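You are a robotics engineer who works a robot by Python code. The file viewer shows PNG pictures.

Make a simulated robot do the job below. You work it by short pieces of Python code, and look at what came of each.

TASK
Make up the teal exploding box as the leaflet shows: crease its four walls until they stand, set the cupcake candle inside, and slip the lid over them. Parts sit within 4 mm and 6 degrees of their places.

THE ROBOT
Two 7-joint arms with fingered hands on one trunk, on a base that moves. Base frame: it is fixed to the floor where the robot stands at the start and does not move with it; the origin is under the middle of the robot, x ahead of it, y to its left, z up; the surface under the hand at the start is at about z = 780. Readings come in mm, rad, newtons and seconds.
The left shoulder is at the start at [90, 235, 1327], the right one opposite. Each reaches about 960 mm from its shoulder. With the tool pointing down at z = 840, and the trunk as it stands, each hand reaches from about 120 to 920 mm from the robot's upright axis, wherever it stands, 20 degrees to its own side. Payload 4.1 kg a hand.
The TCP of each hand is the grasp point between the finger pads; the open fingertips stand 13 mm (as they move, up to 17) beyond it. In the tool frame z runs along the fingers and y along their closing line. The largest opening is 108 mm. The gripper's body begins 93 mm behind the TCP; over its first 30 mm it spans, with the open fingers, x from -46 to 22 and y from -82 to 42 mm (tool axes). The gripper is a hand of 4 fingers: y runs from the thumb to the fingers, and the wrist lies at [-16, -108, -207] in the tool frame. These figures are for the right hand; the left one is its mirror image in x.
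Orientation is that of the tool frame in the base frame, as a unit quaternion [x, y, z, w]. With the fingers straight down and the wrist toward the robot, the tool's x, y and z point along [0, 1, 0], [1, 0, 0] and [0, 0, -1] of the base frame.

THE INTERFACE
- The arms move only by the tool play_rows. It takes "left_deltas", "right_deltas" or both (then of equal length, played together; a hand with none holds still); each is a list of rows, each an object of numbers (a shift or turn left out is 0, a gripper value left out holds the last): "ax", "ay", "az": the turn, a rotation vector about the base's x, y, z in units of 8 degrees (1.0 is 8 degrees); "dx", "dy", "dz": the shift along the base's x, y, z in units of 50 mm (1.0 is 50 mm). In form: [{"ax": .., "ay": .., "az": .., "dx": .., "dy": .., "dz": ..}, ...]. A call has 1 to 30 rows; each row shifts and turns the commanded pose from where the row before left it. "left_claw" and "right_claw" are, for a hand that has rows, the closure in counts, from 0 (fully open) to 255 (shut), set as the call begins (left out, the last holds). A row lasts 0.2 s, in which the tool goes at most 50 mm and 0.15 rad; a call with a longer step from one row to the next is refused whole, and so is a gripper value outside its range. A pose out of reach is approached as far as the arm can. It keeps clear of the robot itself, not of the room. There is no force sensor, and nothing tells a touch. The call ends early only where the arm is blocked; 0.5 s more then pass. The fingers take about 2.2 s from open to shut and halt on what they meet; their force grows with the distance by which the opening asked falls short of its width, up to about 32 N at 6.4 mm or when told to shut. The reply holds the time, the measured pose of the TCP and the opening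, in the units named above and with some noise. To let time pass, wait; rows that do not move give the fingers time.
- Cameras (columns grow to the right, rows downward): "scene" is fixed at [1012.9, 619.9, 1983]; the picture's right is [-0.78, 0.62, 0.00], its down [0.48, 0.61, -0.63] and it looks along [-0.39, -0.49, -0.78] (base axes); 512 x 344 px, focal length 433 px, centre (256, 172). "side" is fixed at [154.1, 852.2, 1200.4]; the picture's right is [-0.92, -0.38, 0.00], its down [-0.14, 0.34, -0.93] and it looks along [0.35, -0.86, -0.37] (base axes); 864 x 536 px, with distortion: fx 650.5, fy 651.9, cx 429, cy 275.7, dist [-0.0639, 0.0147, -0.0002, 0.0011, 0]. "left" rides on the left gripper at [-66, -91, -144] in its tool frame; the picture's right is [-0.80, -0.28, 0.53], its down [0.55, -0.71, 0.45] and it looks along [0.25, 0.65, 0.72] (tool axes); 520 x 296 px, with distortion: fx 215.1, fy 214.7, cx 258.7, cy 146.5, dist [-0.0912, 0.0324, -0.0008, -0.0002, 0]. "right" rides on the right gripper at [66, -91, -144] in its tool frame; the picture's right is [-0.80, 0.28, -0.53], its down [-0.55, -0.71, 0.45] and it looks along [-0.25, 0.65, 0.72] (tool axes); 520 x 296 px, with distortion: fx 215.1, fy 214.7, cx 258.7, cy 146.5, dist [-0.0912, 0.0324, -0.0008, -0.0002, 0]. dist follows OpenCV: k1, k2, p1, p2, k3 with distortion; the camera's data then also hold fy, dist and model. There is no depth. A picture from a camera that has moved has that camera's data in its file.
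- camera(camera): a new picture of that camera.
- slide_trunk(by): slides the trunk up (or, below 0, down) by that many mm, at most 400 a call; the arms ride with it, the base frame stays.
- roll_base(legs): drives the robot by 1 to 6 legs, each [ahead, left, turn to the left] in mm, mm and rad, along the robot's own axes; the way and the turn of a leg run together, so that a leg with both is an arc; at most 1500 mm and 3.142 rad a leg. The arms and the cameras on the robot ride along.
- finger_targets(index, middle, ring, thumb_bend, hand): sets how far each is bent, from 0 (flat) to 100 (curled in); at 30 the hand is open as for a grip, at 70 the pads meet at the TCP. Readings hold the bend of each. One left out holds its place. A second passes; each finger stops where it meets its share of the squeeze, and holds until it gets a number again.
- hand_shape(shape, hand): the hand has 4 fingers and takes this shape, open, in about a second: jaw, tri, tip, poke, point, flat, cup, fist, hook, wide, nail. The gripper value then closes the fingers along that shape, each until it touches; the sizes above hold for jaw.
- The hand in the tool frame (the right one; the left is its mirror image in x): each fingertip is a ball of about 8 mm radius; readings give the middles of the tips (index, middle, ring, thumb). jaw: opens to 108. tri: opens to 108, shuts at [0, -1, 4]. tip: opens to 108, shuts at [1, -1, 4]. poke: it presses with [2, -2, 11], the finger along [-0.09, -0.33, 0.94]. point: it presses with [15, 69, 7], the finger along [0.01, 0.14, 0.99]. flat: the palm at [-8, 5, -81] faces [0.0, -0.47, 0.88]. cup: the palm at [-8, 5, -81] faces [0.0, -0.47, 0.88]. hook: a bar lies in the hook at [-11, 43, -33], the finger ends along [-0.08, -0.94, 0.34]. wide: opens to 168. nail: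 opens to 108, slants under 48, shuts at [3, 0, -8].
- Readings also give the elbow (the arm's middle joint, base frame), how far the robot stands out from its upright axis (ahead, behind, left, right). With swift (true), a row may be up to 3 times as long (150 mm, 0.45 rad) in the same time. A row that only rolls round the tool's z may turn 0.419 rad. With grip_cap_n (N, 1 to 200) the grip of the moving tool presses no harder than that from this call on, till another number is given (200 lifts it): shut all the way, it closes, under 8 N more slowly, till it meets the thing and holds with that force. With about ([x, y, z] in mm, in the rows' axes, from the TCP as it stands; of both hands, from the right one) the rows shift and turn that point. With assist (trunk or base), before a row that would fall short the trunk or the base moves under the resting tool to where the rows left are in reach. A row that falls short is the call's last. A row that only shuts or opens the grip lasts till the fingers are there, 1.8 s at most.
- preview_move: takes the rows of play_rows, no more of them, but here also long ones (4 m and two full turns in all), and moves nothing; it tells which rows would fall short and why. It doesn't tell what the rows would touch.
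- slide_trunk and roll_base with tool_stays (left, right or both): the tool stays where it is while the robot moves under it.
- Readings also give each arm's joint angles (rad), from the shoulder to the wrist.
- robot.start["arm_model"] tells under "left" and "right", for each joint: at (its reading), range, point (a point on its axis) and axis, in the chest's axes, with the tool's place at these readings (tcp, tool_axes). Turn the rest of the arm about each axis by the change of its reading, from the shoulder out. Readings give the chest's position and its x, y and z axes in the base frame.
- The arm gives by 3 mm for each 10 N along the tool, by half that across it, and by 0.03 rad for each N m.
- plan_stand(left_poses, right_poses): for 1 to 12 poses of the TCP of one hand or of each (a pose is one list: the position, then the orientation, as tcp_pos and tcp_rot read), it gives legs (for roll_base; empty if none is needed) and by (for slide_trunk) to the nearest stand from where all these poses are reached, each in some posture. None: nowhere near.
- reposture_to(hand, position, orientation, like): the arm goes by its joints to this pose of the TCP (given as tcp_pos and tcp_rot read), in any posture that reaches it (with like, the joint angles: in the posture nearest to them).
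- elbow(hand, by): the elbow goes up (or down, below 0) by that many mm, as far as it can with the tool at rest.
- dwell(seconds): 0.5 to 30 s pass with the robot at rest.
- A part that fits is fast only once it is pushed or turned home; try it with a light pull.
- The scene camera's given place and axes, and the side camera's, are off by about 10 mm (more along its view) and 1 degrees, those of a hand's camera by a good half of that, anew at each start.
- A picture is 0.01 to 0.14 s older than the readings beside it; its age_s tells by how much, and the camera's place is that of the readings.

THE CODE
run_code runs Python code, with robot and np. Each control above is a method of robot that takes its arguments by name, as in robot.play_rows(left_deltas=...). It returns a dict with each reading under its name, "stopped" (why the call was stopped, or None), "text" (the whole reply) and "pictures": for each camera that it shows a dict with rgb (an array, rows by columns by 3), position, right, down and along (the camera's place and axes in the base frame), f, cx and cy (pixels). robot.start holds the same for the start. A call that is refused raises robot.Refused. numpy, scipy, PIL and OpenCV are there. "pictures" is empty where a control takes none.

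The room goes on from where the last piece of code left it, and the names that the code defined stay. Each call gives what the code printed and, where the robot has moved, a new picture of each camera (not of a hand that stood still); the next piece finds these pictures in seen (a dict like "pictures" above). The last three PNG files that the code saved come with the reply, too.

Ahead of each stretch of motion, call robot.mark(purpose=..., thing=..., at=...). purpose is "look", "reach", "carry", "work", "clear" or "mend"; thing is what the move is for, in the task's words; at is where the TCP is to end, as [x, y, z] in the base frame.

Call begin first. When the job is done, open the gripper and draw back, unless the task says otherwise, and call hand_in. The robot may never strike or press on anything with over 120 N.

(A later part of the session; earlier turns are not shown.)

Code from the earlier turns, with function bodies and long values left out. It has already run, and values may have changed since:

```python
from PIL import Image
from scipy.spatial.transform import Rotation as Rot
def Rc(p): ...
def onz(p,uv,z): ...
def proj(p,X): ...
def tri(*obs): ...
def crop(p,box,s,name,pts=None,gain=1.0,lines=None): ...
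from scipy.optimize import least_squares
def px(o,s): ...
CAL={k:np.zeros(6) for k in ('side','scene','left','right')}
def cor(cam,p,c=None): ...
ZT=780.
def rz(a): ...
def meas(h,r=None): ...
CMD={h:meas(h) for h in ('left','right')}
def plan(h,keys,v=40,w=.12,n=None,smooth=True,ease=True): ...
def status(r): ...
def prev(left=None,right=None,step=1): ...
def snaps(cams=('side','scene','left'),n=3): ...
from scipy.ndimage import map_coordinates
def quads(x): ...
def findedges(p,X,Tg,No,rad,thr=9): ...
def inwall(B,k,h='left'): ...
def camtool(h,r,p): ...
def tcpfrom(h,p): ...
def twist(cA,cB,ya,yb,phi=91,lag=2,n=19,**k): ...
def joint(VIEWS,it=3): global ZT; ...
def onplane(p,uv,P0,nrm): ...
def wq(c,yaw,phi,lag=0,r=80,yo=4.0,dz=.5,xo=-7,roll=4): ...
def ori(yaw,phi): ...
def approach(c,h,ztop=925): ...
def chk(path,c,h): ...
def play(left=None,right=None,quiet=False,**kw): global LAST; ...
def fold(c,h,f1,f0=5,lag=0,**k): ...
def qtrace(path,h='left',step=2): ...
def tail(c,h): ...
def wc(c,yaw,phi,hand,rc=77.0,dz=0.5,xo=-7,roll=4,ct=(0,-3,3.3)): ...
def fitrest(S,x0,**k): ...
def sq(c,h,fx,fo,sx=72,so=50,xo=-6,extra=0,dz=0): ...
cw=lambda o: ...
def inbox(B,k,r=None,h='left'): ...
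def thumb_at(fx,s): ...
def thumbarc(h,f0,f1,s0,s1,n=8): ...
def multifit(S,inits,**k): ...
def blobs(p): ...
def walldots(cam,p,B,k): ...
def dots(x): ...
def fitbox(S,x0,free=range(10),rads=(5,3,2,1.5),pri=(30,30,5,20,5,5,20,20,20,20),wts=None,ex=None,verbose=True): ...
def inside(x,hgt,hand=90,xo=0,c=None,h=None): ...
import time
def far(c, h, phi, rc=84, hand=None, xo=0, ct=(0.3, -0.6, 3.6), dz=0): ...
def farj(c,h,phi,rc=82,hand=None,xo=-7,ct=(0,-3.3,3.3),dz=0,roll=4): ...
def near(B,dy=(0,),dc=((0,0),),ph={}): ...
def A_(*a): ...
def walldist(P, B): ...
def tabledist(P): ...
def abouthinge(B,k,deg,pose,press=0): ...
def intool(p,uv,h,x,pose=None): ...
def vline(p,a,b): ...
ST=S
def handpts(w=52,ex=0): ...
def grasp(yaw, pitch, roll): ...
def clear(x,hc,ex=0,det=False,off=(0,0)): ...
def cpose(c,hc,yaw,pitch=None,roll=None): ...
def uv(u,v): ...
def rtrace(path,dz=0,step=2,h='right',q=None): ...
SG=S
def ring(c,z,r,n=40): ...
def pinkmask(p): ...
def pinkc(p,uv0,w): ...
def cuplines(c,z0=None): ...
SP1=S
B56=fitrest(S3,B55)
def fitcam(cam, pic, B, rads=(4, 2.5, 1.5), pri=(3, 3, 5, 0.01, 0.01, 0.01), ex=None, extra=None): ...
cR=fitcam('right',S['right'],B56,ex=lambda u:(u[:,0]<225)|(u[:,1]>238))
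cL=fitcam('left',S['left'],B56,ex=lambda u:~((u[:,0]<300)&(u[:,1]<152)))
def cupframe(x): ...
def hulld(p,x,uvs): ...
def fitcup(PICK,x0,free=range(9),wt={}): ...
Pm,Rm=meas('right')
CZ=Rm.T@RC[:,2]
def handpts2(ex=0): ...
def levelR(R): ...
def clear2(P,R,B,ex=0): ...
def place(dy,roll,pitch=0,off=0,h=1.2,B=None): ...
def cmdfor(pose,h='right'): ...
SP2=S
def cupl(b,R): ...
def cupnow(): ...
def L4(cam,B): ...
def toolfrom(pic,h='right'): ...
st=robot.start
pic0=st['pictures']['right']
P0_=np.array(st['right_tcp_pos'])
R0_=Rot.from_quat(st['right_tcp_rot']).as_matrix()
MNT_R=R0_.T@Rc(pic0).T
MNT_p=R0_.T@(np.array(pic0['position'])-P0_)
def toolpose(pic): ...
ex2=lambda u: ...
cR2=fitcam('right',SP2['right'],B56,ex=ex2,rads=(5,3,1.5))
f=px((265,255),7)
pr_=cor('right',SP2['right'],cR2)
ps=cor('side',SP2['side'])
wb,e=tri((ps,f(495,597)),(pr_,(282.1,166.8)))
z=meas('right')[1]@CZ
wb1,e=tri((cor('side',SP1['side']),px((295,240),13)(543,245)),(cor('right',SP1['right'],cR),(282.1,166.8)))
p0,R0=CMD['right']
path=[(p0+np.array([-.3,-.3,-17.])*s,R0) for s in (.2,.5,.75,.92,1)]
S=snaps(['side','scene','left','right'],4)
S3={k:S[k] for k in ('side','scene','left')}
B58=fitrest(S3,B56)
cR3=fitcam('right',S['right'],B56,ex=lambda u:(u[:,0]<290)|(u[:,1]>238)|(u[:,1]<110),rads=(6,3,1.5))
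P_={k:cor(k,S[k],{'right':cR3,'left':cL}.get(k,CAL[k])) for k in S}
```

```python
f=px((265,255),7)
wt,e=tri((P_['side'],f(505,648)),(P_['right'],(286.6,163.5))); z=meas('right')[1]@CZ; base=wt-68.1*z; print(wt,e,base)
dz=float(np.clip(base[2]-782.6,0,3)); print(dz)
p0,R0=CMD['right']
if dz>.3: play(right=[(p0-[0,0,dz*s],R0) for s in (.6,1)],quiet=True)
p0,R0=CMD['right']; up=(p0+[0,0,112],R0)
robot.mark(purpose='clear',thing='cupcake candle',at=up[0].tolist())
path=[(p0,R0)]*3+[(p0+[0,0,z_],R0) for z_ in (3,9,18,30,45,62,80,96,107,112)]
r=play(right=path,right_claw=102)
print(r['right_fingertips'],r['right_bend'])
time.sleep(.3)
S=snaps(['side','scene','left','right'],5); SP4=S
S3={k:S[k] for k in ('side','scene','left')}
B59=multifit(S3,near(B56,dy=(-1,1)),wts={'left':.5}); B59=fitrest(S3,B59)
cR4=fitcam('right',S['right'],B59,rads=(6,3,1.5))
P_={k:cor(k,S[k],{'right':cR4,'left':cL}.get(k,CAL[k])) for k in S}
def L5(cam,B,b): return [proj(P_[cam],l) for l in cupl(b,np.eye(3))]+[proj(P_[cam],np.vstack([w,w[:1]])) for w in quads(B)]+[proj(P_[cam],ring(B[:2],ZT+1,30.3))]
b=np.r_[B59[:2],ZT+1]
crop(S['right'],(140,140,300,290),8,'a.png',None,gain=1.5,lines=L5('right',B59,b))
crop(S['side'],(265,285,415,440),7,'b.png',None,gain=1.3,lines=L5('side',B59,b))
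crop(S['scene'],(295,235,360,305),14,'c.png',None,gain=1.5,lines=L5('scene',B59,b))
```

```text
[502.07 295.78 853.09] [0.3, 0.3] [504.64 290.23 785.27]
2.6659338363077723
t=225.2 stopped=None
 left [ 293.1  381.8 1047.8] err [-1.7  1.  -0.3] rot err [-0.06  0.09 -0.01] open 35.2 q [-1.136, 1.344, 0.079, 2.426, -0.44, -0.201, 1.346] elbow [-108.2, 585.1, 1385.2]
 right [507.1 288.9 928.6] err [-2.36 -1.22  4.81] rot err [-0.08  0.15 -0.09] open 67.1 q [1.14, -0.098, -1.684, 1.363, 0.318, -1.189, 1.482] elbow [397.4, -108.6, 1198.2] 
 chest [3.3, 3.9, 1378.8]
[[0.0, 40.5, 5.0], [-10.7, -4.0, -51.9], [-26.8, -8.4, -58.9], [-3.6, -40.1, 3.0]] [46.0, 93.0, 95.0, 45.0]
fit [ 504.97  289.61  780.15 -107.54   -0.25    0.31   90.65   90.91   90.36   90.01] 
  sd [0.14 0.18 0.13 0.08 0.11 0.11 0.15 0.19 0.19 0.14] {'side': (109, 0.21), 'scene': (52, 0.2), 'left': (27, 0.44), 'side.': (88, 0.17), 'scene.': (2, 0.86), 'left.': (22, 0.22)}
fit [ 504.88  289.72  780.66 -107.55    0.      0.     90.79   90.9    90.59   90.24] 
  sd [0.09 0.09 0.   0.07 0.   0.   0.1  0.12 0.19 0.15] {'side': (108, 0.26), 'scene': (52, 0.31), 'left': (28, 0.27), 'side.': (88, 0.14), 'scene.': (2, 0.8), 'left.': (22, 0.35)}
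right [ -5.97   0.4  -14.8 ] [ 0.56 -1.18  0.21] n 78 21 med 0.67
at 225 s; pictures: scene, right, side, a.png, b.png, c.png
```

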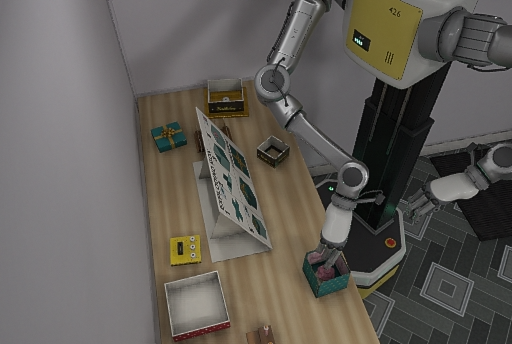

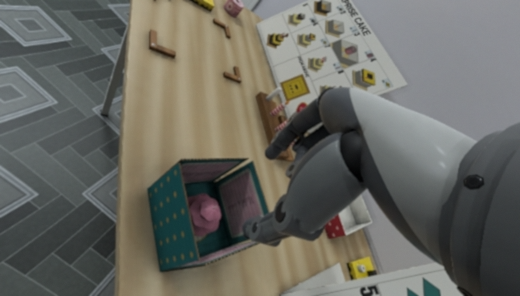

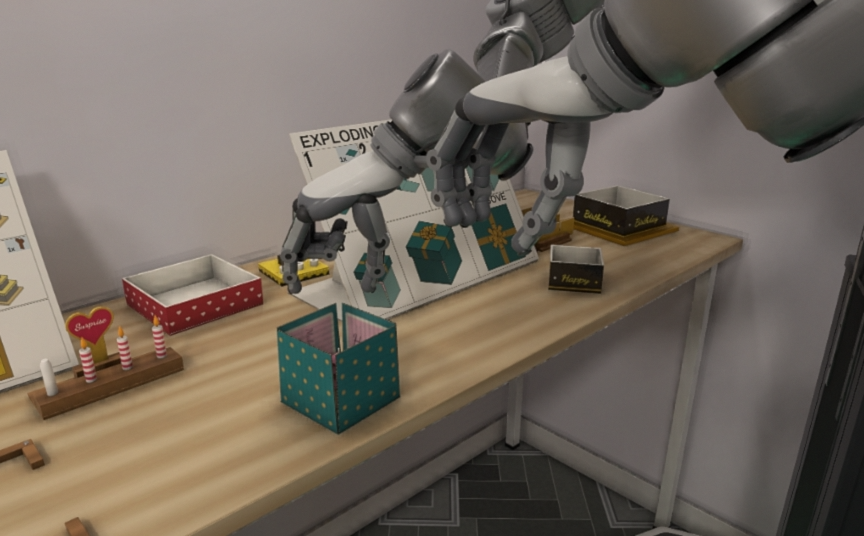

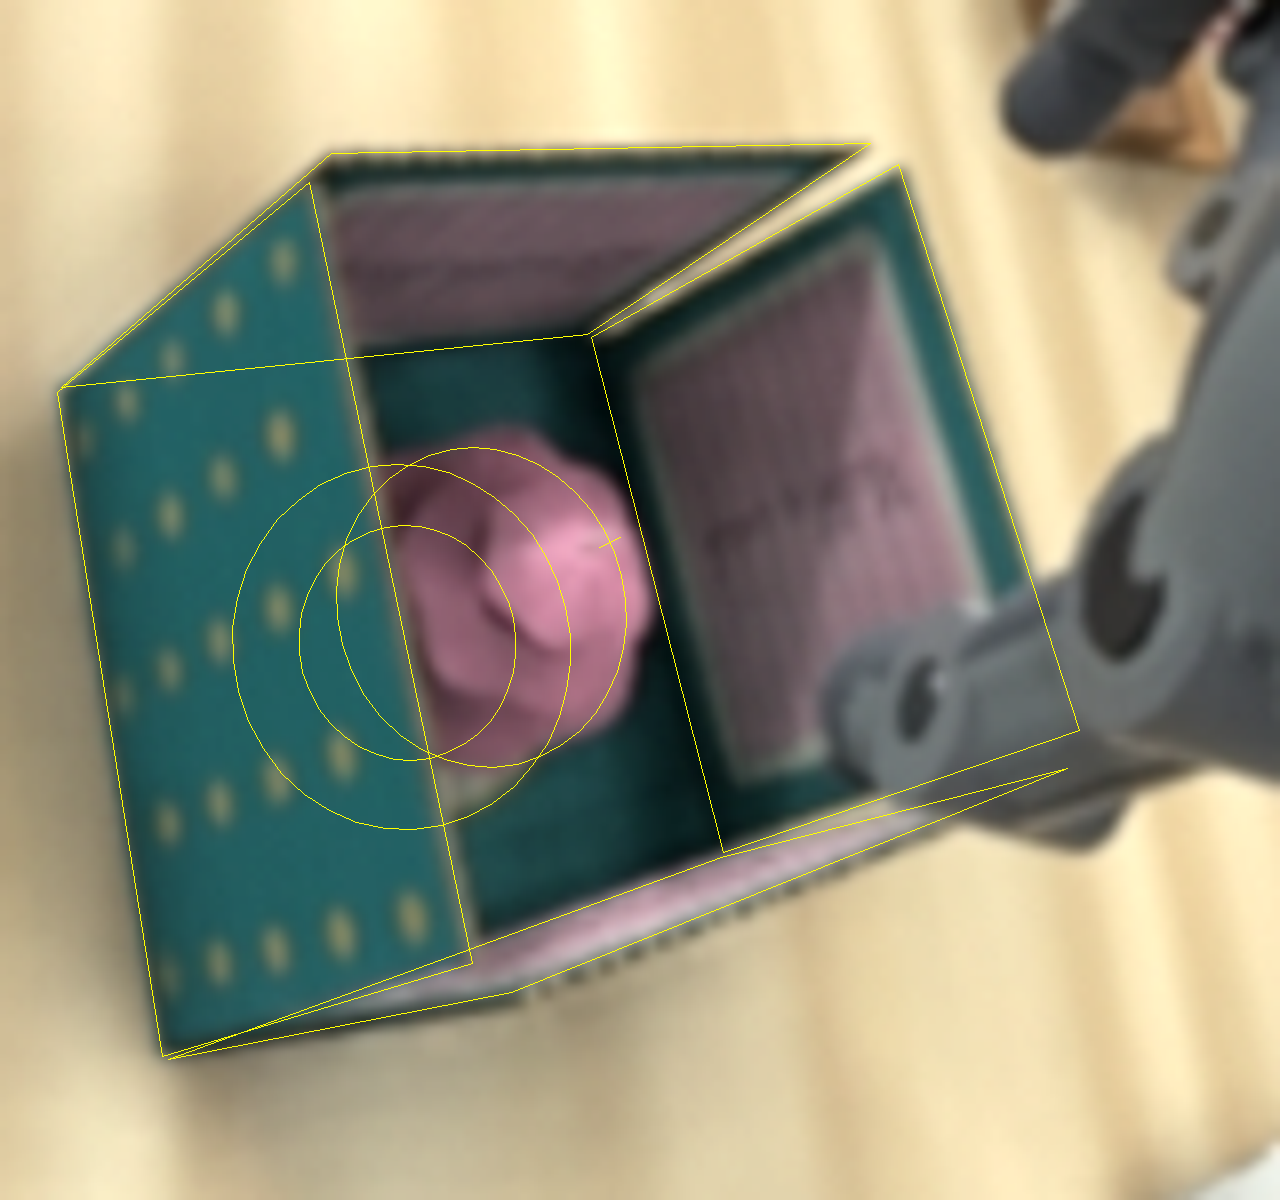

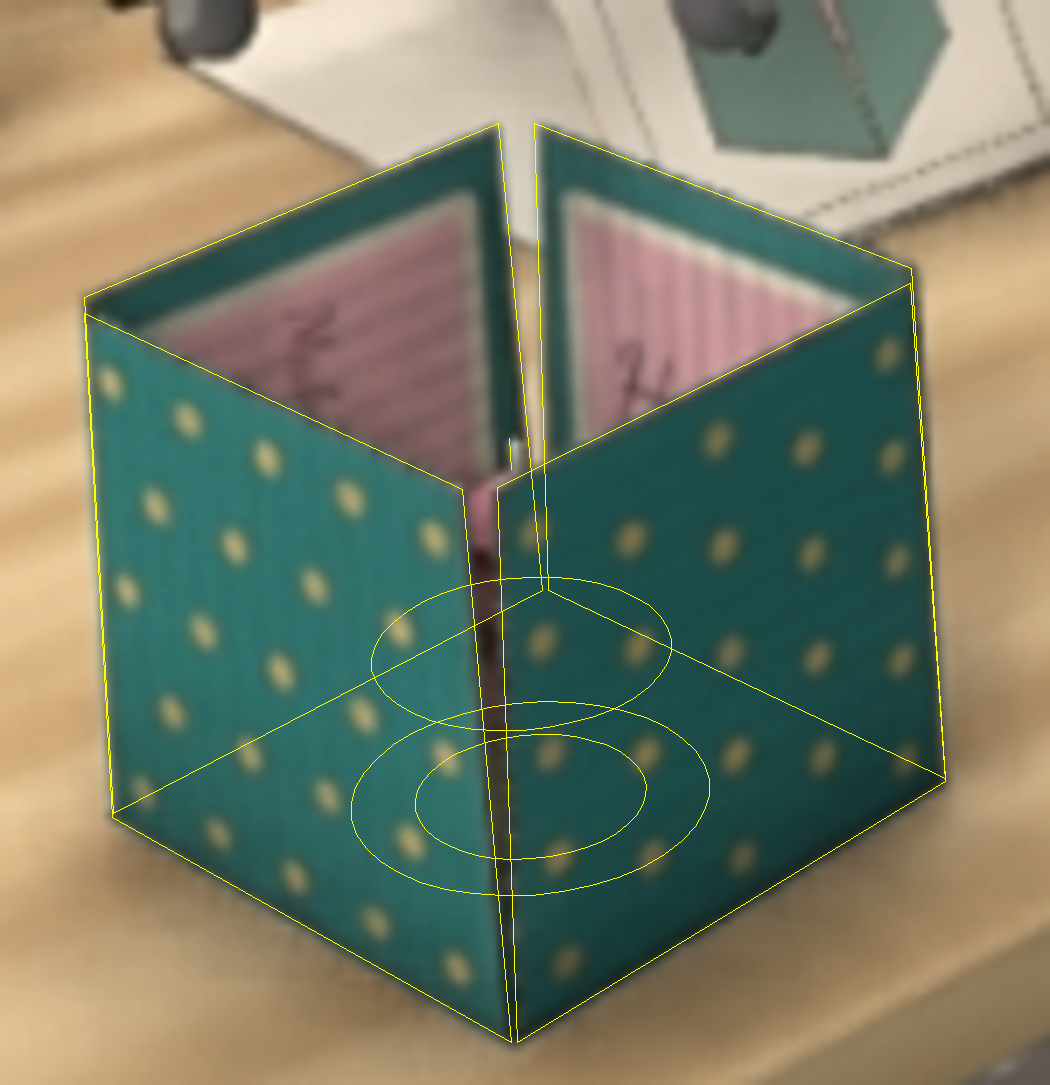

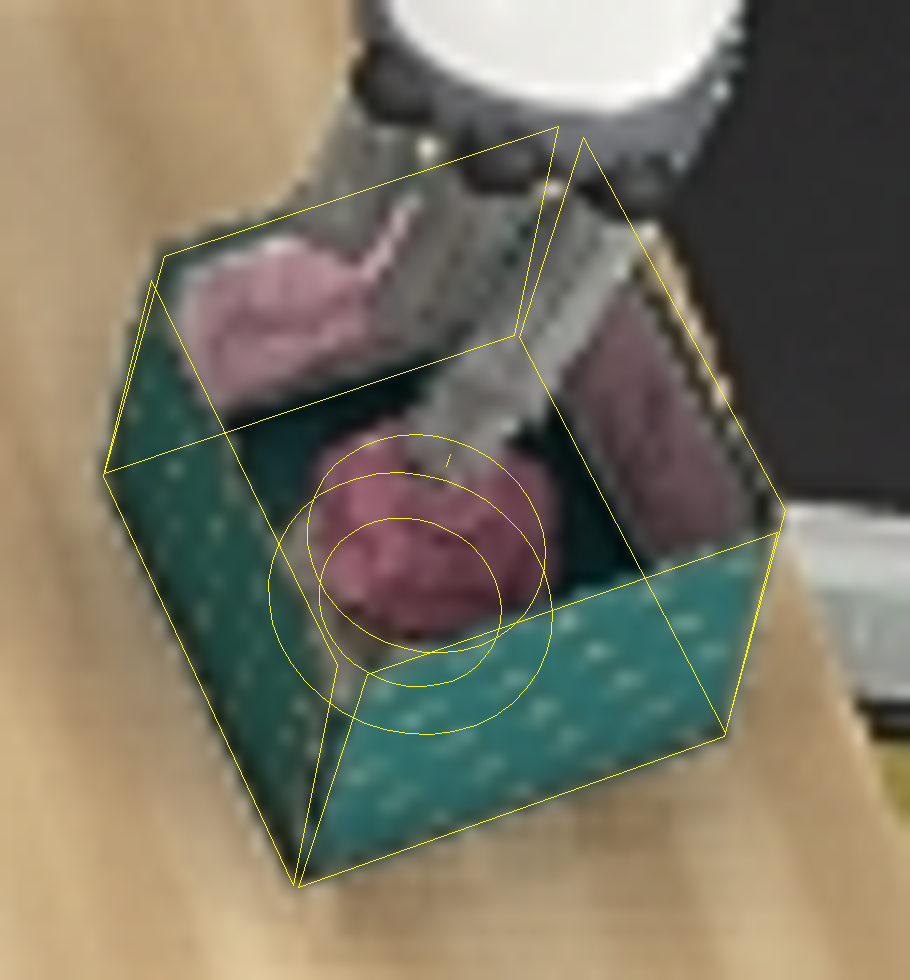

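```python
g=px((140,140),8); f=px((265,285),7)
wt,e=tri((P_['side'],f(514,439)),(P_['right'],g(613,537))); print('wick top',wt,e,'offset',wt[:2]-B59[:2])
CAL_R0=CAL['right'].copy(); CAL['right']=np.r_[-4.5,.9,-13,np.radians([.35,-.75,.2])]
pr=cor('right',ST['right']); g=px((220,70),6)
top=[onz(pr,g(*q),ZT+28) for q in [(218,340),(422,540),(302,750),(58,522)]]; print(np.array(top))
print('bottom',[onz(pr,g(*q),ZT) for q in [(28,550),(267,770)]])
crop(ST['right'],(105,110,305,265),7,'a.png',gain=1.5)
Sx=snaps(['scene'],6); crop(Sx['scene'],(140,105,245,170),13,'b.png',gain=1.8)
crop(SG['right'],(0,50,120,230),7,'c.png',gain=1.5)
```

```text
wick top [503.58 290.32 849.67] [0.0, 0.0] offset [-1.3  0.6]
[[ 645.54 -455.56  808.16]
 [ 622.41 -559.29  808.16]
 [ 516.59 -535.21  808.16]
 [ 539.45 -432.49  808.16]]
bottom [array([ 543.57, -433.87,  780.16]), array([ 520.47, -539.8 ,  780.16])]
at 225 s; pictures: a.png, b.png, c.png
```

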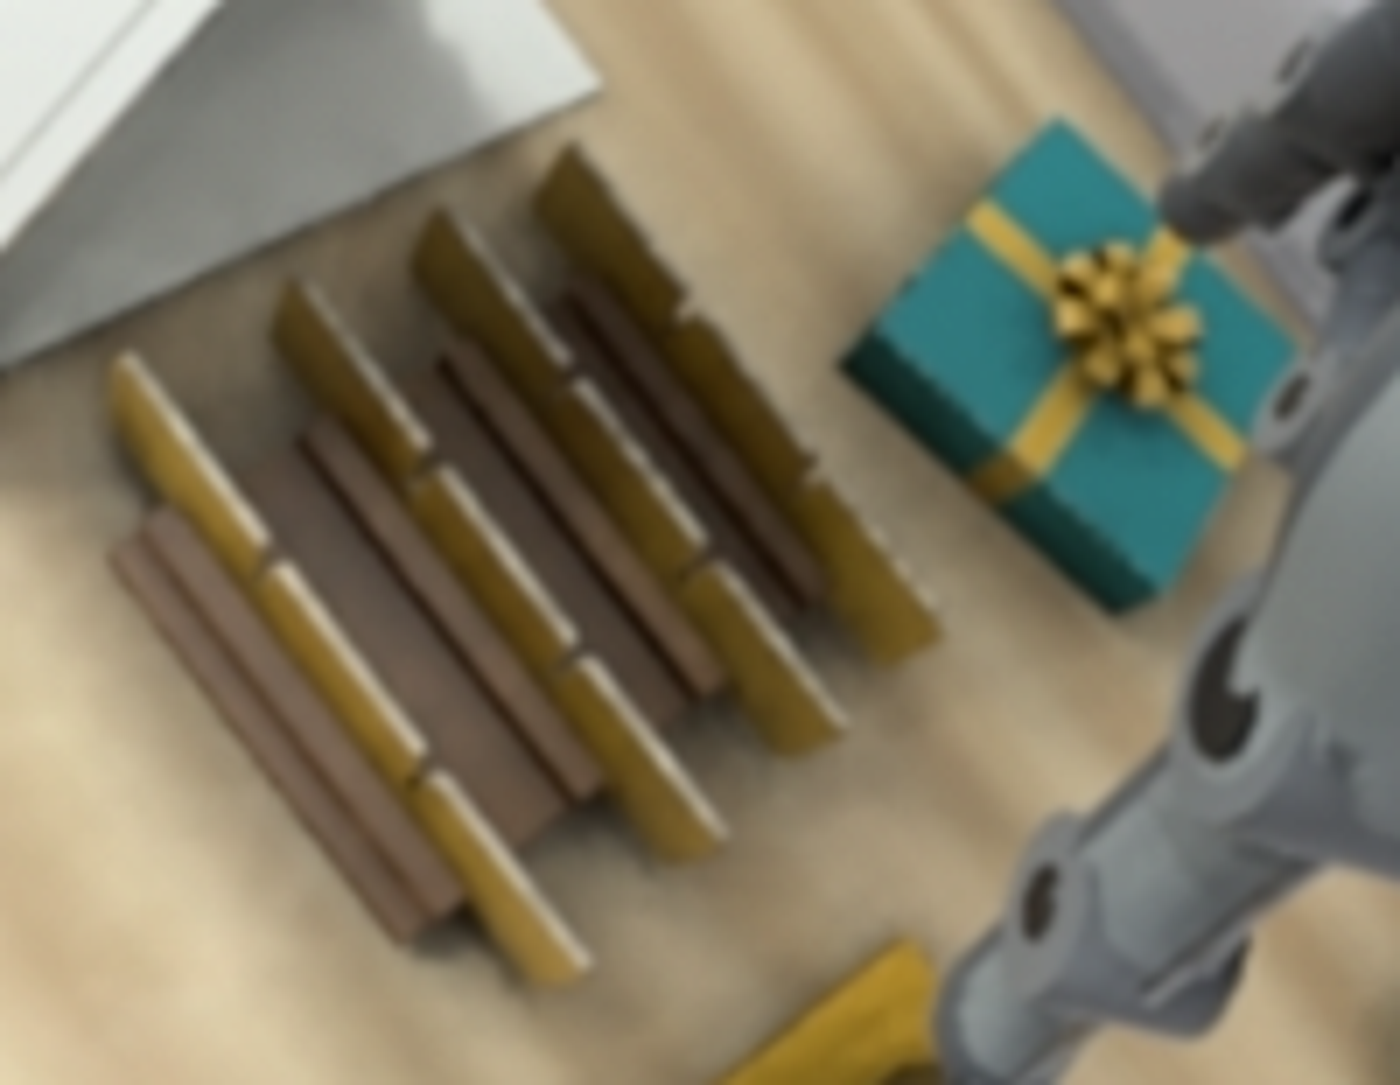

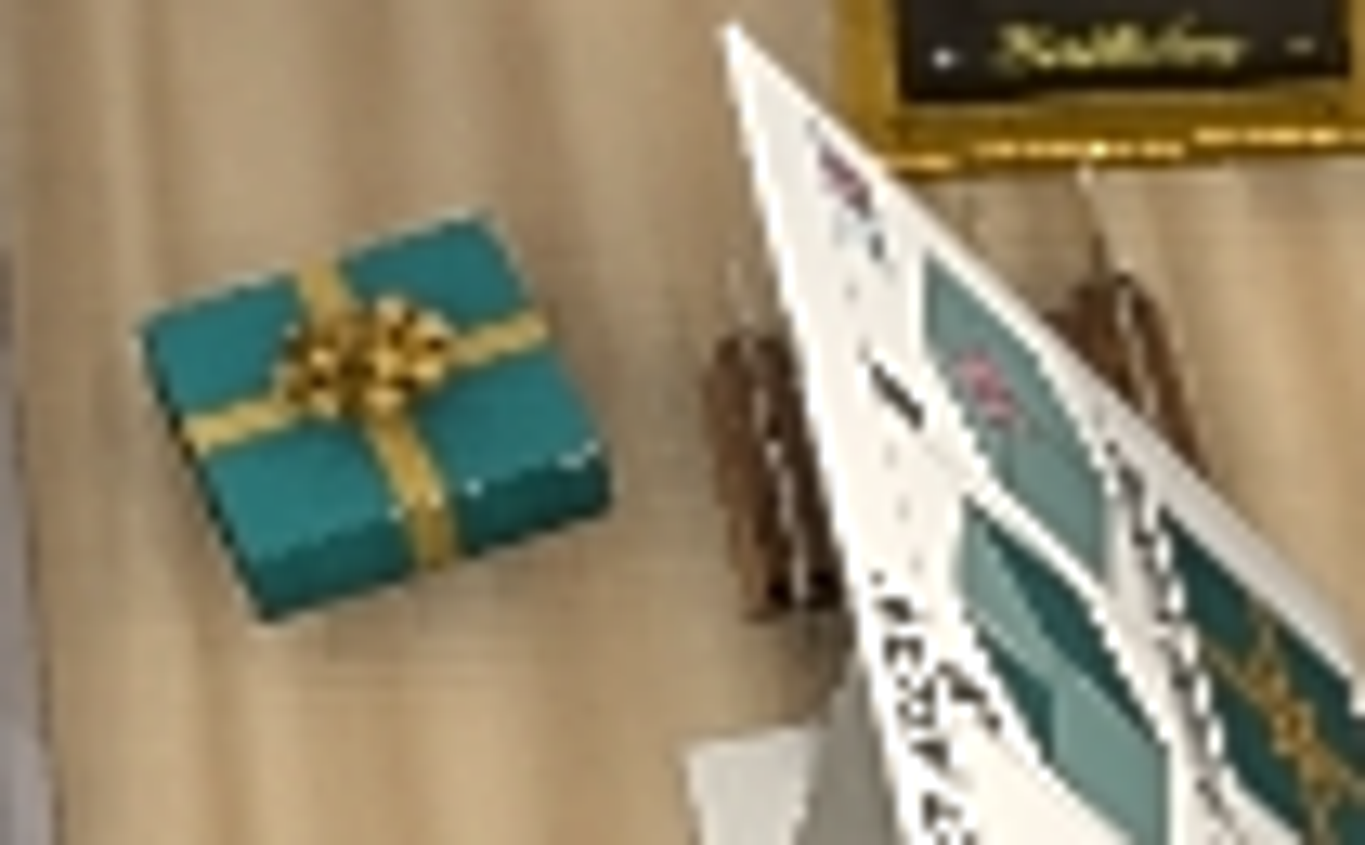

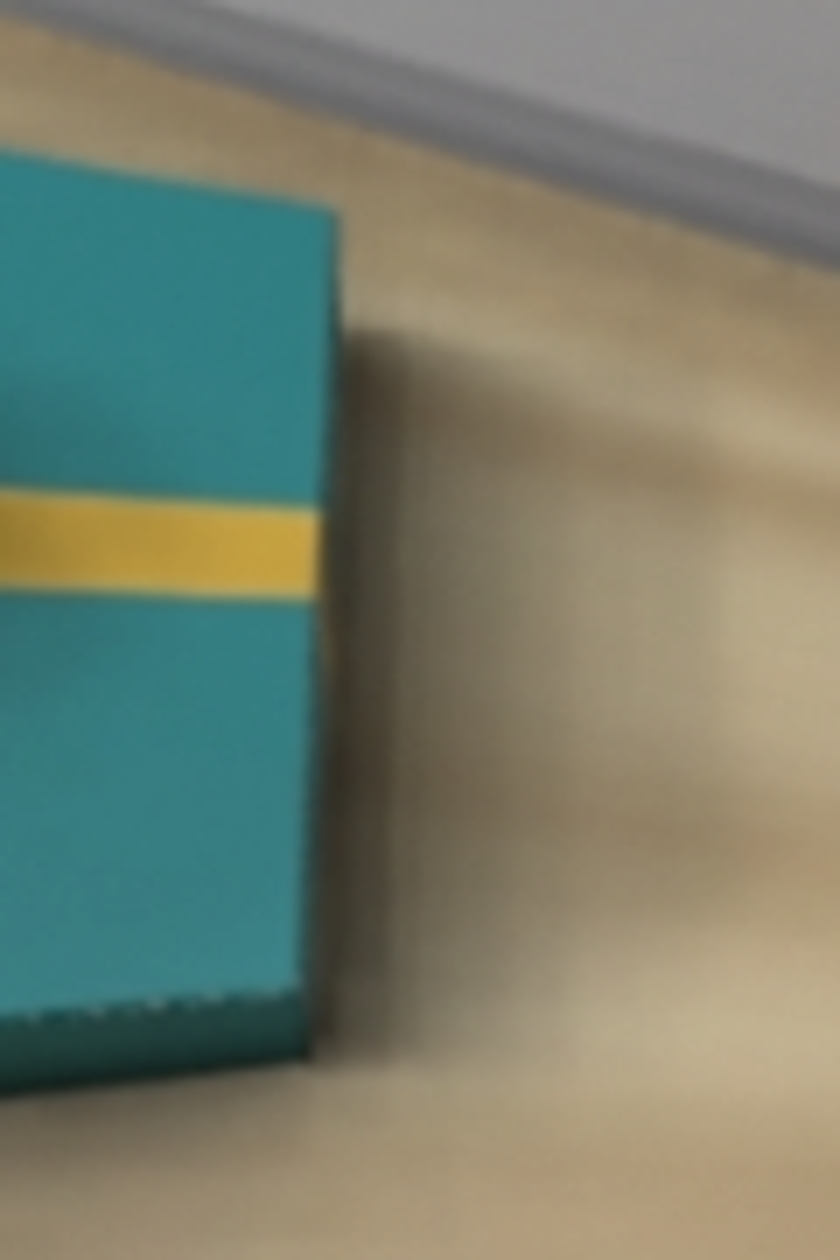

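```python
g=px((105,110),7); fb=px((140,105),13); pc=cor('scene',Sx['scene'])
for z in (820,830,840): print(z,[onz(pr,g(*q),z).round() for q in [(940,632),(572,143)]])
print([onz(pc,fb(*q),ZT+6).round() for q in [(700,352),(752,612)]])
# lid: x=[cx,cy,z(bottom),yaw,tx,ty,a,h,rib]
def lidframe(x): return np.array(x[:3]),Rot.from_rotvec(np.radians([x[4],x[5],0])).as_matrix()@rz(x[3])
def lidsamples(x):
    a,h,w=x[6],x[7],x[8]; out=[]; ez=A_(0,0,1)
    for k in range(4):
        n=rz(90*k)[:,0]; l=rz(90*k)[:,1]
        for s in np.linspace(-.9,.9,13):
            out.append(np.r_[a*n+s*a*l+h*ez,l,ez,n,0,k]); out.append(np.r_[a*n+s*a*l,l,n,-ez,1,k])
        for t in (.2,.4,.6,.8): out.append(np.r_[a*n+a*l+t*h*ez,ez,n,l,2,k])
        for sg in (-1,1):
            for t in (.6,.7,.8,.9): out.append(np.r_[t*a*n+sg*w*l+h*ez,n,ez,ez,3,k])
            for t in (.3,.5,.7): out.append(np.r_[a*n+sg*w*l+t*h*ez,ez,n,n,4,k])
    o=np.array(out); b,R=lidframe(x)
    o[:,:3]=o[:,:3]@R.T+b
    for i in (3,6,9): o[:,i:i+3]=o[:,i:i+3]@R.T
    return o
def lidlines(x):
    b,R=lidframe(x); a,h=x[6],x[7]; sq_=np.array([[a,a],[a,-a],[-a,-a],[-a,a],[a,a]])
    Ls=[np.c_[sq_,np.full(5,z)] for z in (0,h)]+[np.array([[*q,0],[*q,h]]) for q in sq_[:4]]
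    return [l@R.T+b for l in Ls]
```

```text
820 [array([ 469., -476.,  820.]), array([ 529., -344.,  820.])]
830 [array([ 464., -473.,  830.]), array([ 522., -345.,  830.])]
840 [array([ 458., -469.,  840.]), array([ 515., -345.,  840.])]
[array([ 491., -466.,  786.]), array([ 535., -368.,  786.])]
at 225 s; pictures: none, as the robot has not moved
```

```python
def genedges(p,X,Tg,rad,thr=5):
    uv_=proj(p,X); t=proj(p,X+Tg)-uv_; t/=np.linalg.norm(t,axis=1)[:,None]+1e-9; n=np.stack([t[:,1],-t[:,0]],1)
    s=np.arange(-rad-2,rad+2.01,.25); im=p['rgb'].astype(float); H_,W_=im.shape[:2]; pr=0
    for o in (-1,0,1):
        Q=uv_[:,None]+s[None,:,None]*n[:,None]+o*t[:,None]
        pr=pr+np.stack([map_coordinates(im[...,ch],[Q[...,1],Q[...,0]],order=1,mode='nearest') for ch in (0,1,2)],-1)/3
    g=np.zeros(pr.shape[:2]); g[:,3:-3]=np.linalg.norm(pr[:,6:]-pr[:,:-6],axis=2)/1.5
    tl=(pr[...,1]-pr[...,0])/(pr[...,1]+pr[...,0]+10); ok=np.zeros(len(X),bool); off=np.zeros(len(X))
    for i in range(len(X)):
        if not(4<uv_[i,0]<W_-4 and 4<uv_[i,1]<H_-4): continue
        js=[j for j in range(8,len(s)-8) if g[i,j]>thr and g[i,j]>=g[i,j-1] and g[i,j]>g[i,j+1] and tl[i,j-8:j+9].max()>.17]
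        if not js: continue
        j=max(js,key=lambda j:g[i,j]**.5*np.exp(-.5*(s[j]/rad)**2)); w=np.maximum(g[i,j-4:j+5]-.6*g[i,j],0); off[i]=(w@s[j-4:j+5])/w.sum(); ok[i]=True
    return ok,uv_+off[:,None]*n,n
def lidvis(Sm,pos):
    v=pos-Sm[:,:3]; v/=np.linalg.norm(v,axis=1)[:,None]; a=(v*Sm[:,6:9]).sum(1); b=(v*Sm[:,9:12]).sum(1); ty=Sm[:,12]
    return np.where(ty==1,a>.12,((a>.12)|(b>.12))&~((np.minimum(a,b)>0)&(np.minimum(a,b)<.1)))
def fitlid(PP,x0,free=range(9),rads=(5,3,2,1.5),wts=None,ex=None,verbose=True):
    x=np.array(x0,float); x0=x.copy(); free=list(free); pri=np.array([30,30,30,20,8,8,2,4,2.]); wts=wts or {}
    for rad in rads:
        Sm=lidsamples(x); M={}
        for k,p in PP.items():
            ok,u_,n=genedges(p,Sm[:,:3],Sm[:,3:6],rad*(.6 if k=='scene' and rad>2 else 1)); ok&=lidvis(Sm,p['position'])
            if ex is not None: ok&=ex(k,Sm,proj(p,Sm[:,:3]))
            M[k]=(np.where(ok)[0],u_[ok],n[ok])
        def res(y,det=False):
            z=x.copy(); z[free]+=y; X=lidsamples(z)[:,:3]
            r={k:((proj(PP[k],X[i])-u_)*n).sum(1) for k,(i,u_,n) in M.items() if len(i)}
            if det: return r
            return np.concatenate([v*wts.get(k,1)/.4 for k,v in r.items()]+[((z-x0)/pri)[free]])
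        s=least_squares(res,np.zeros(len(free)),jac=lambda y:(lambda r0:np.stack([(res(y+.01*e)-r0)/.01 for e in np.eye(len(y))],1))(res(y)),loss='soft_l1',xtol=1e-3,ftol=1e-4); x[free]+=s.x
    if verbose:
        sd_=np.zeros(9); sd_[free]=np.sqrt(np.diag(np.linalg.inv(s.jac.T@s.jac))); print('lid',x,'\n  sd',sd_,{k:(len(v),round(float(np.median(np.abs(v))),2)) for k,v in res(0*s.x,True).items()})
    fitlid.M=M; return x
L0=[582,-496,ZT,-12.4,0,0,53,26,6]
L1=fitlid({'r':pr},L0,free=[0,1,3,6,7,8])
L1s=fitlid({'scene':pc},L1,free=[0,1,3])
L1g=fitlid({'r':cor('right',SG['right'])},L1,free=[0,1,3])
crop(ST['right'],(215,115,305,205),12,'a.png',fitlid.M['r'][1][:0],gain=1.4,lines=[proj(pr,l) for l in lidlines(L1)])
LC=L1[:2].copy(); LY=L1[3]
def lpose(c,h,yaw,xo=8,pitch=90): R=ori(yaw,pitch); return np.r_[c,ZT+h]+xo*R[:,0],R
keys=[lpose(uv(372,360),160,30),lpose(uv(385,130),160,15),lpose(uv(420,-90),160,-3),lpose(uv(560,-200),150,-10),lpose(LC-A_(12,-3),110,LY),lpose(LC,75,LY)]
path=plan('right',keys,v=44); print(len(path)); q=rtrace(path,0,step=3)
r=prev(right=path+[lpose(LC,18,LY)])
```

```text
lid [ 583.4  -497.1   780.16  -11.9     0.      0.     54.11   26.4     6.52] 
  sd [0.42 0.25 0.   0.2  0.   0.   0.26 0.55 0.18] {'r': (84, 0.19)}
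lid [ 584.64 -495.78  780.16  -12.08    0.      0.     54.11   26.4     6.52] 
  sd [0.31 0.34 0.   0.34 0.   0.   0.   0.   0.  ] {'scene': (81, 0.1)}
lid [ 583.92 -497.22  780.16  -11.7     0.      0.     54.11   26.4     6.52] 
  sd [15.67 29.44  0.   17.49  0.    0.    0.    0.    0.  ] {'r': (1, 0.0)}
24
[485. 187. 940.] [ 1.08  0.19 -1.65  1.75  0.33 -1.26  1.53] 0.1 elbow [ 420. -216. 1198.] u,v 472 -24 wrist v 273
[441.  69. 940.] [ 0.96  0.46 -1.69  2.09  0.2  -1.39  1.64] 0.1 elbow [ 399. -326. 1186.] u,v 498 -132 wrist v 154
[397. -50. 940.] [ 0.81  0.7  -1.76  2.33 -0.01 -1.54  1.75] 0.1 elbow [ 345. -423. 1177.] u,v 488 -243 wrist v 39
[ 358. -170.  940.] [ 0.65  1.   -1.8   2.46 -0.22 -1.52  1.86] 0.1 elbow [ 266. -521. 1208.] u,v 457 -365 wrist v -71
[ 355. -294.  939.] [ 0.57  1.35 -1.78  2.44 -0.3  -1.23  1.99] 0.2 elbow [ 191. -592. 1301.] u,v 418 -461 wrist v -171
[ 423. -399.  931.] [ 0.63  1.52 -1.71  2.2  -0.2  -0.86  2.04] 0.2 elbow [ 173. -606. 1361.] u,v 407 -481 wrist v -232
[ 527. -467.  912.] [ 0.75  1.44 -1.69  1.86  0.01 -0.6   1.96] 0.2 elbow [ 210. -594. 1351.] u,v 436 -455 wrist v -248
[ 585. -489.  855.] [ 0.74  1.25 -1.67  1.53  0.05 -0.45  1.93] 0.1 elbow [ 248. -569. 1297.] u,v 461 -416 wrist v -244
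every row is in reach
right fingertips at the last pose, as now bent (base frame): [[623.0, -498.0, 795.0], [577.0, -499.0, 851.0], [570.0, -515.0, 859.0], [543.0, -486.0, 797.0]]
at 225 s; pictures: scene, side, a.png
```

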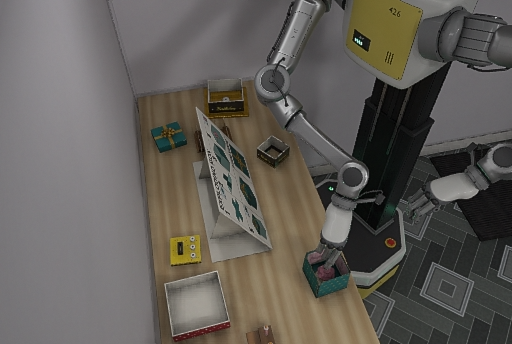

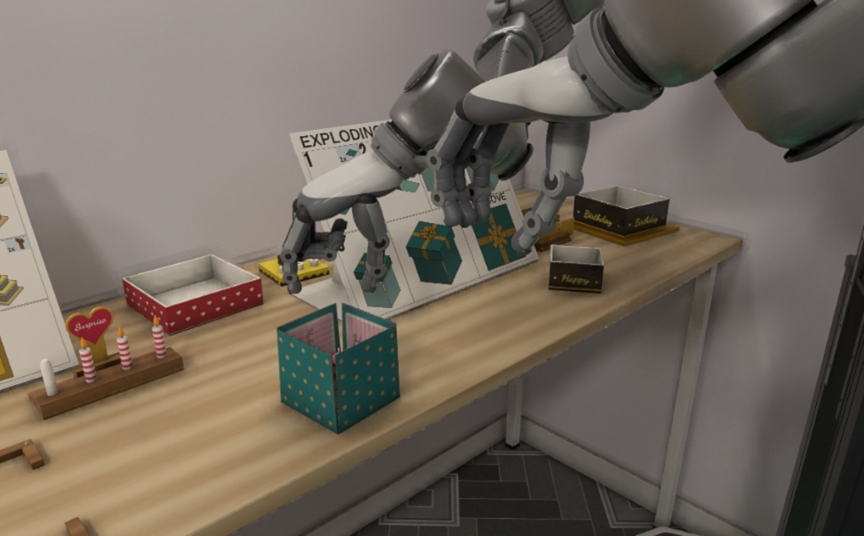

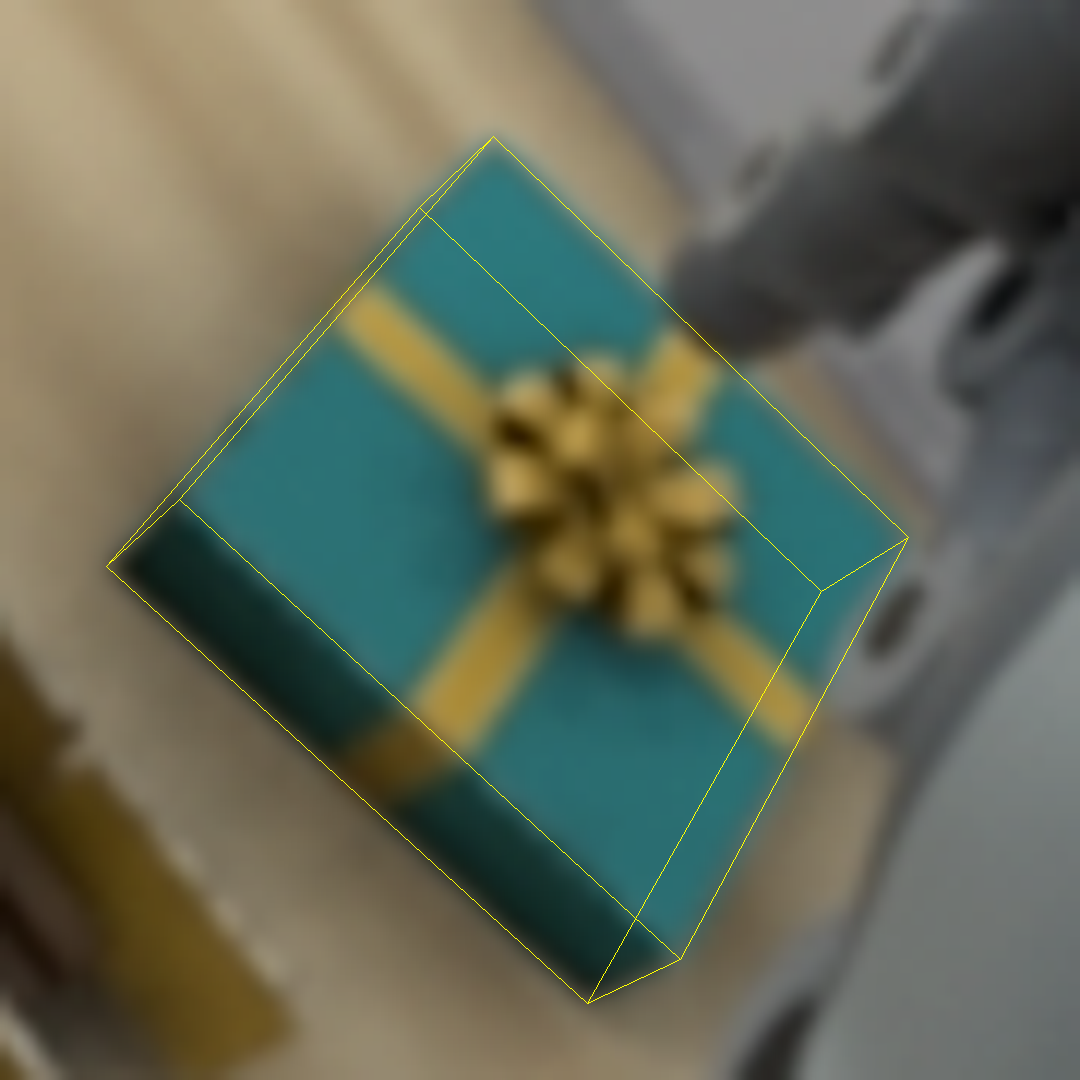

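```python
LC=A_(583.6,-497); LY=-11.9
robot.mark(purpose='reach',thing='lid',at=lpose(LC,18,LY)[0].tolist())
keys=[lpose(uv(372,360),160,30),lpose(uv(385,130),160,15),lpose(uv(400,30),160,6)]
path=plan('right',keys,v=44); print(len(path))
r=play(right=path)
dz=1010-r['right_elbow'][2]
LAST=robot.elbow(hand='right',by=float(dz)); status(LAST)
LAST=robot.hand_shape(shape='wide',hand='right'); print(LAST['right_fingertips'],LAST['right_opening'])
keys=[lpose(uv(435,-100),160,-3),lpose(uv(570,-205),150,-10),lpose(LC-A_(12,-3),110,LY),lpose(LC,72,LY)]
path=plan('right',keys,v=40); print(len(path)); q=rtrace(path,0,step=2)
```

```text
12
t=228.2 stopped=None
 left [ 293.3  381.6 1047.7] err [-1.5  0.8 -0.4] rot err [-0.06  0.09 -0.01] open 35.2 q [-1.131, 1.342, 0.077, 2.417, -0.438, -0.192, 1.346] elbow [-108.3, 587.2, 1384.6]
 right [ 372.5 -130.7  941.5] err [-3.42 -1.19  1.34] rot err [0.15 0.17 0.16] open 67.1 q [0.756, 0.888, -1.838, 2.443, -0.131, -1.553, 1.866] elbow [309.5, -489.9, 1205.9] 
 chest [3.1, 1.3, 1379.0]
t=230.1 stopped=None
 left [ 292.8  381.2 1047.5] err [-2.   0.4 -0.6] rot err [-0.06  0.09 -0.01] open 35.2 q [-1.127, 1.344, 0.072, 2.417, -0.438, -0.195, 1.346] elbow [-109.6, 583.1, 1384.4]
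 right [ 370.1 -129.2  942.7] err [-5.82  0.31  2.54] rot err [0.14 0.33 0.16] open 67.1 q [-0.206, 0.288, -0.764, 2.379, -0.298, -1.506, 0.595] elbow [12.3, -325.4, 1010.4] 
 chest [-0.5, 4.3, 1380.0]
[[7.9, 91.1, -19.2], [-10.0, 88.3, -16.8], [-30.5, 82.4, -16.5], [-10.0, -89.4, -14.6]] 167.0
15
[ 360. -185.  940.] [-0.29  0.37 -0.66  2.42 -0.25 -1.44  0.61] 0.1 elbow [ -23. -354. 1025.] u,v 125 -332 wrist v -83
[ 356. -260.  940.] [-0.37  0.47 -0.48  2.45 -0.13 -1.37  0.63] 0.1 elbow [ -52. -392. 1049.] u,v 114 -379 wrist v -145
[ 375. -331.  938.] [-0.38  0.56 -0.3   2.4   0.04 -1.3   0.63] 0.1 elbow [ -50. -428. 1067.] u,v 131 -411 wrist v -195
[ 417. -393.  933.] [-0.31  0.64 -0.17  2.27  0.2  -1.23  0.62] 0.1 elbow [ -19. -458. 1078.] u,v 171 -425 wrist v -230
[ 473. -441.  924.] [-0.18  0.68 -0.13  2.08  0.31 -1.18  0.59] 0.1 elbow [  30. -475. 1081.] u,v 223 -421 wrist v -247
[ 539. -473.  909.] [-0.02  0.69 -0.14  1.85  0.37 -1.11  0.54] 0.1 elbow [  91. -479. 1083.] u,v 280 -399 wrist v -249
[ 582. -489.  867.] [ 0.09  0.66 -0.18  1.61  0.38 -0.99  0.48] 0.1 elbow [ 133. -465. 1078.] u,v 313 -369 wrist v -244
at 231 s; pictures: scene, right, side
```

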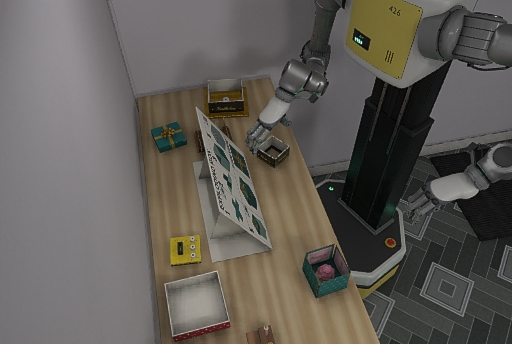

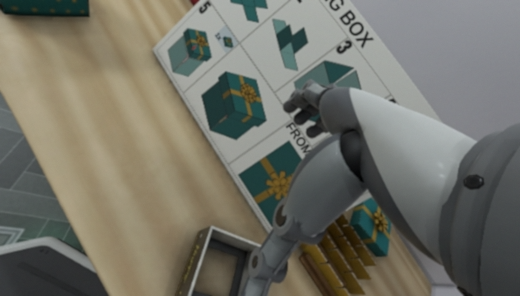

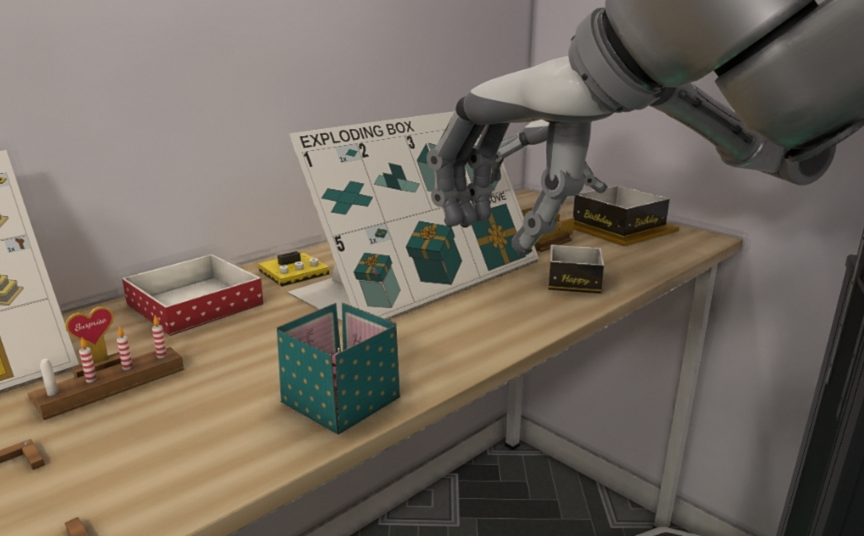

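```python
S=snaps(('side','scene','left','right'),3)
PP={k:cor(k,S[k]) for k in ('scene','right','side')}
x=fitlid({k:PP[k] for k in ('scene',)},L1,free=[0,1,3])
Image.fromarray(S['scene']['rgb']).resize((1024,688),Image.BICUBIC).save('a.png')
crop(PP['right'],(0,0,520,296),2,'b.png',lines=[proj(PP['right'],l) for l in lidlines(L1)])
Image.fromarray(S['side']['rgb']).save('c.png')
print(len(path)); rtrace(path,step=1)
```

```text
lid [ 584.61 -495.74  780.16  -12.03    0.      0.     54.11   26.4     6.52] 
  sd [0.31 0.34 0.   0.34 0.   0.   0.   0.   0.  ] {'scene': (80, 0.09)}
15
[ 369. -149.  940.] [-0.23  0.31 -0.73  2.38 -0.29 -1.48  0.6 ] 0.0 elbow [  -2. -334. 1015.] u,v 136 -305 wrist v -50
[ 360. -185.  940.] [-0.29  0.37 -0.66  2.42 -0.25 -1.44  0.61] 0.1 elbow [ -24. -353. 1025.] u,v 124 -332 wrist v -83
[ 356. -222.  940.] [-0.33  0.42 -0.57  2.44 -0.2  -1.41  0.61] 0.1 elbow [ -40. -373. 1036.] u,v 117 -356 wrist v -115
[ 356. -260.  940.] [-0.37  0.47 -0.48  2.45 -0.13 -1.37  0.62] 0.1 elbow [ -52. -391. 1048.] u,v 114 -378 wrist v -145
[ 361. -297.  940.] [-0.39  0.52 -0.38  2.44 -0.05 -1.33  0.63] 0.1 elbow [ -56. -411. 1059.] u,v 118 -397 wrist v -173
[ 375. -331.  938.] [-0.38  0.56 -0.3   2.4   0.04 -1.29  0.63] 0.1 elbow [ -50. -429. 1068.] u,v 131 -411 wrist v -196
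[ 394. -363.  936.] [-0.35  0.6  -0.23  2.34  0.12 -1.26  0.63] 0.0 elbow [ -37. -445. 1074.] u,v 150 -420 wrist v -214
[ 417. -393.  933.] [-0.31  0.64 -0.17  2.27  0.2  -1.23  0.62] 0.0 elbow [ -19. -458. 1078.] u,v 171 -426 wrist v -230
[ 443. -420.  929.] [-0.25  0.67 -0.14  2.18  0.26 -1.21  0.61] 0.0 elbow [   2. -469. 1081.] u,v 195 -426 wrist v -242
[ 473. -441.  924.] [-0.18  0.68 -0.13  2.08  0.31 -1.18  0.59] 0.0 elbow [  30. -476. 1082.] u,v 223 -421 wrist v -247
[ 506. -458.  918.] [-0.1   0.69 -0.13  1.97  0.34 -1.15  0.57] 0.0 elbow [  60. -479. 1083.] u,v 252 -412 wrist v -249
[ 539. -473.  909.] [-0.02  0.7  -0.14  1.85  0.37 -1.11  0.54] 0.0 elbow [  91. -480. 1084.] u,v 280 -399 wrist v -249
[ 570. -485.  893.] [ 0.06  0.69 -0.16  1.71  0.39 -1.06  0.51] 0.0 elbow [ 121. -475. 1084.] u,v 306 -383 wrist v -246
[ 582. -489.  867.] [ 0.09  0.66 -0.18  1.61  0.38 -0.99  0.49] 0.0 elbow [ 133. -466. 1079.] u,v 313 -369 wrist v -245
[ 585. -489.  852.] [ 0.1   0.64 -0.19  1.56  0.37 -0.95  0.48] 0.0 elbow [ 137. -460. 1076.] u,v 314 -363 wrist v -244
at 231 s; pictures: a.png, b.png, c.png
```

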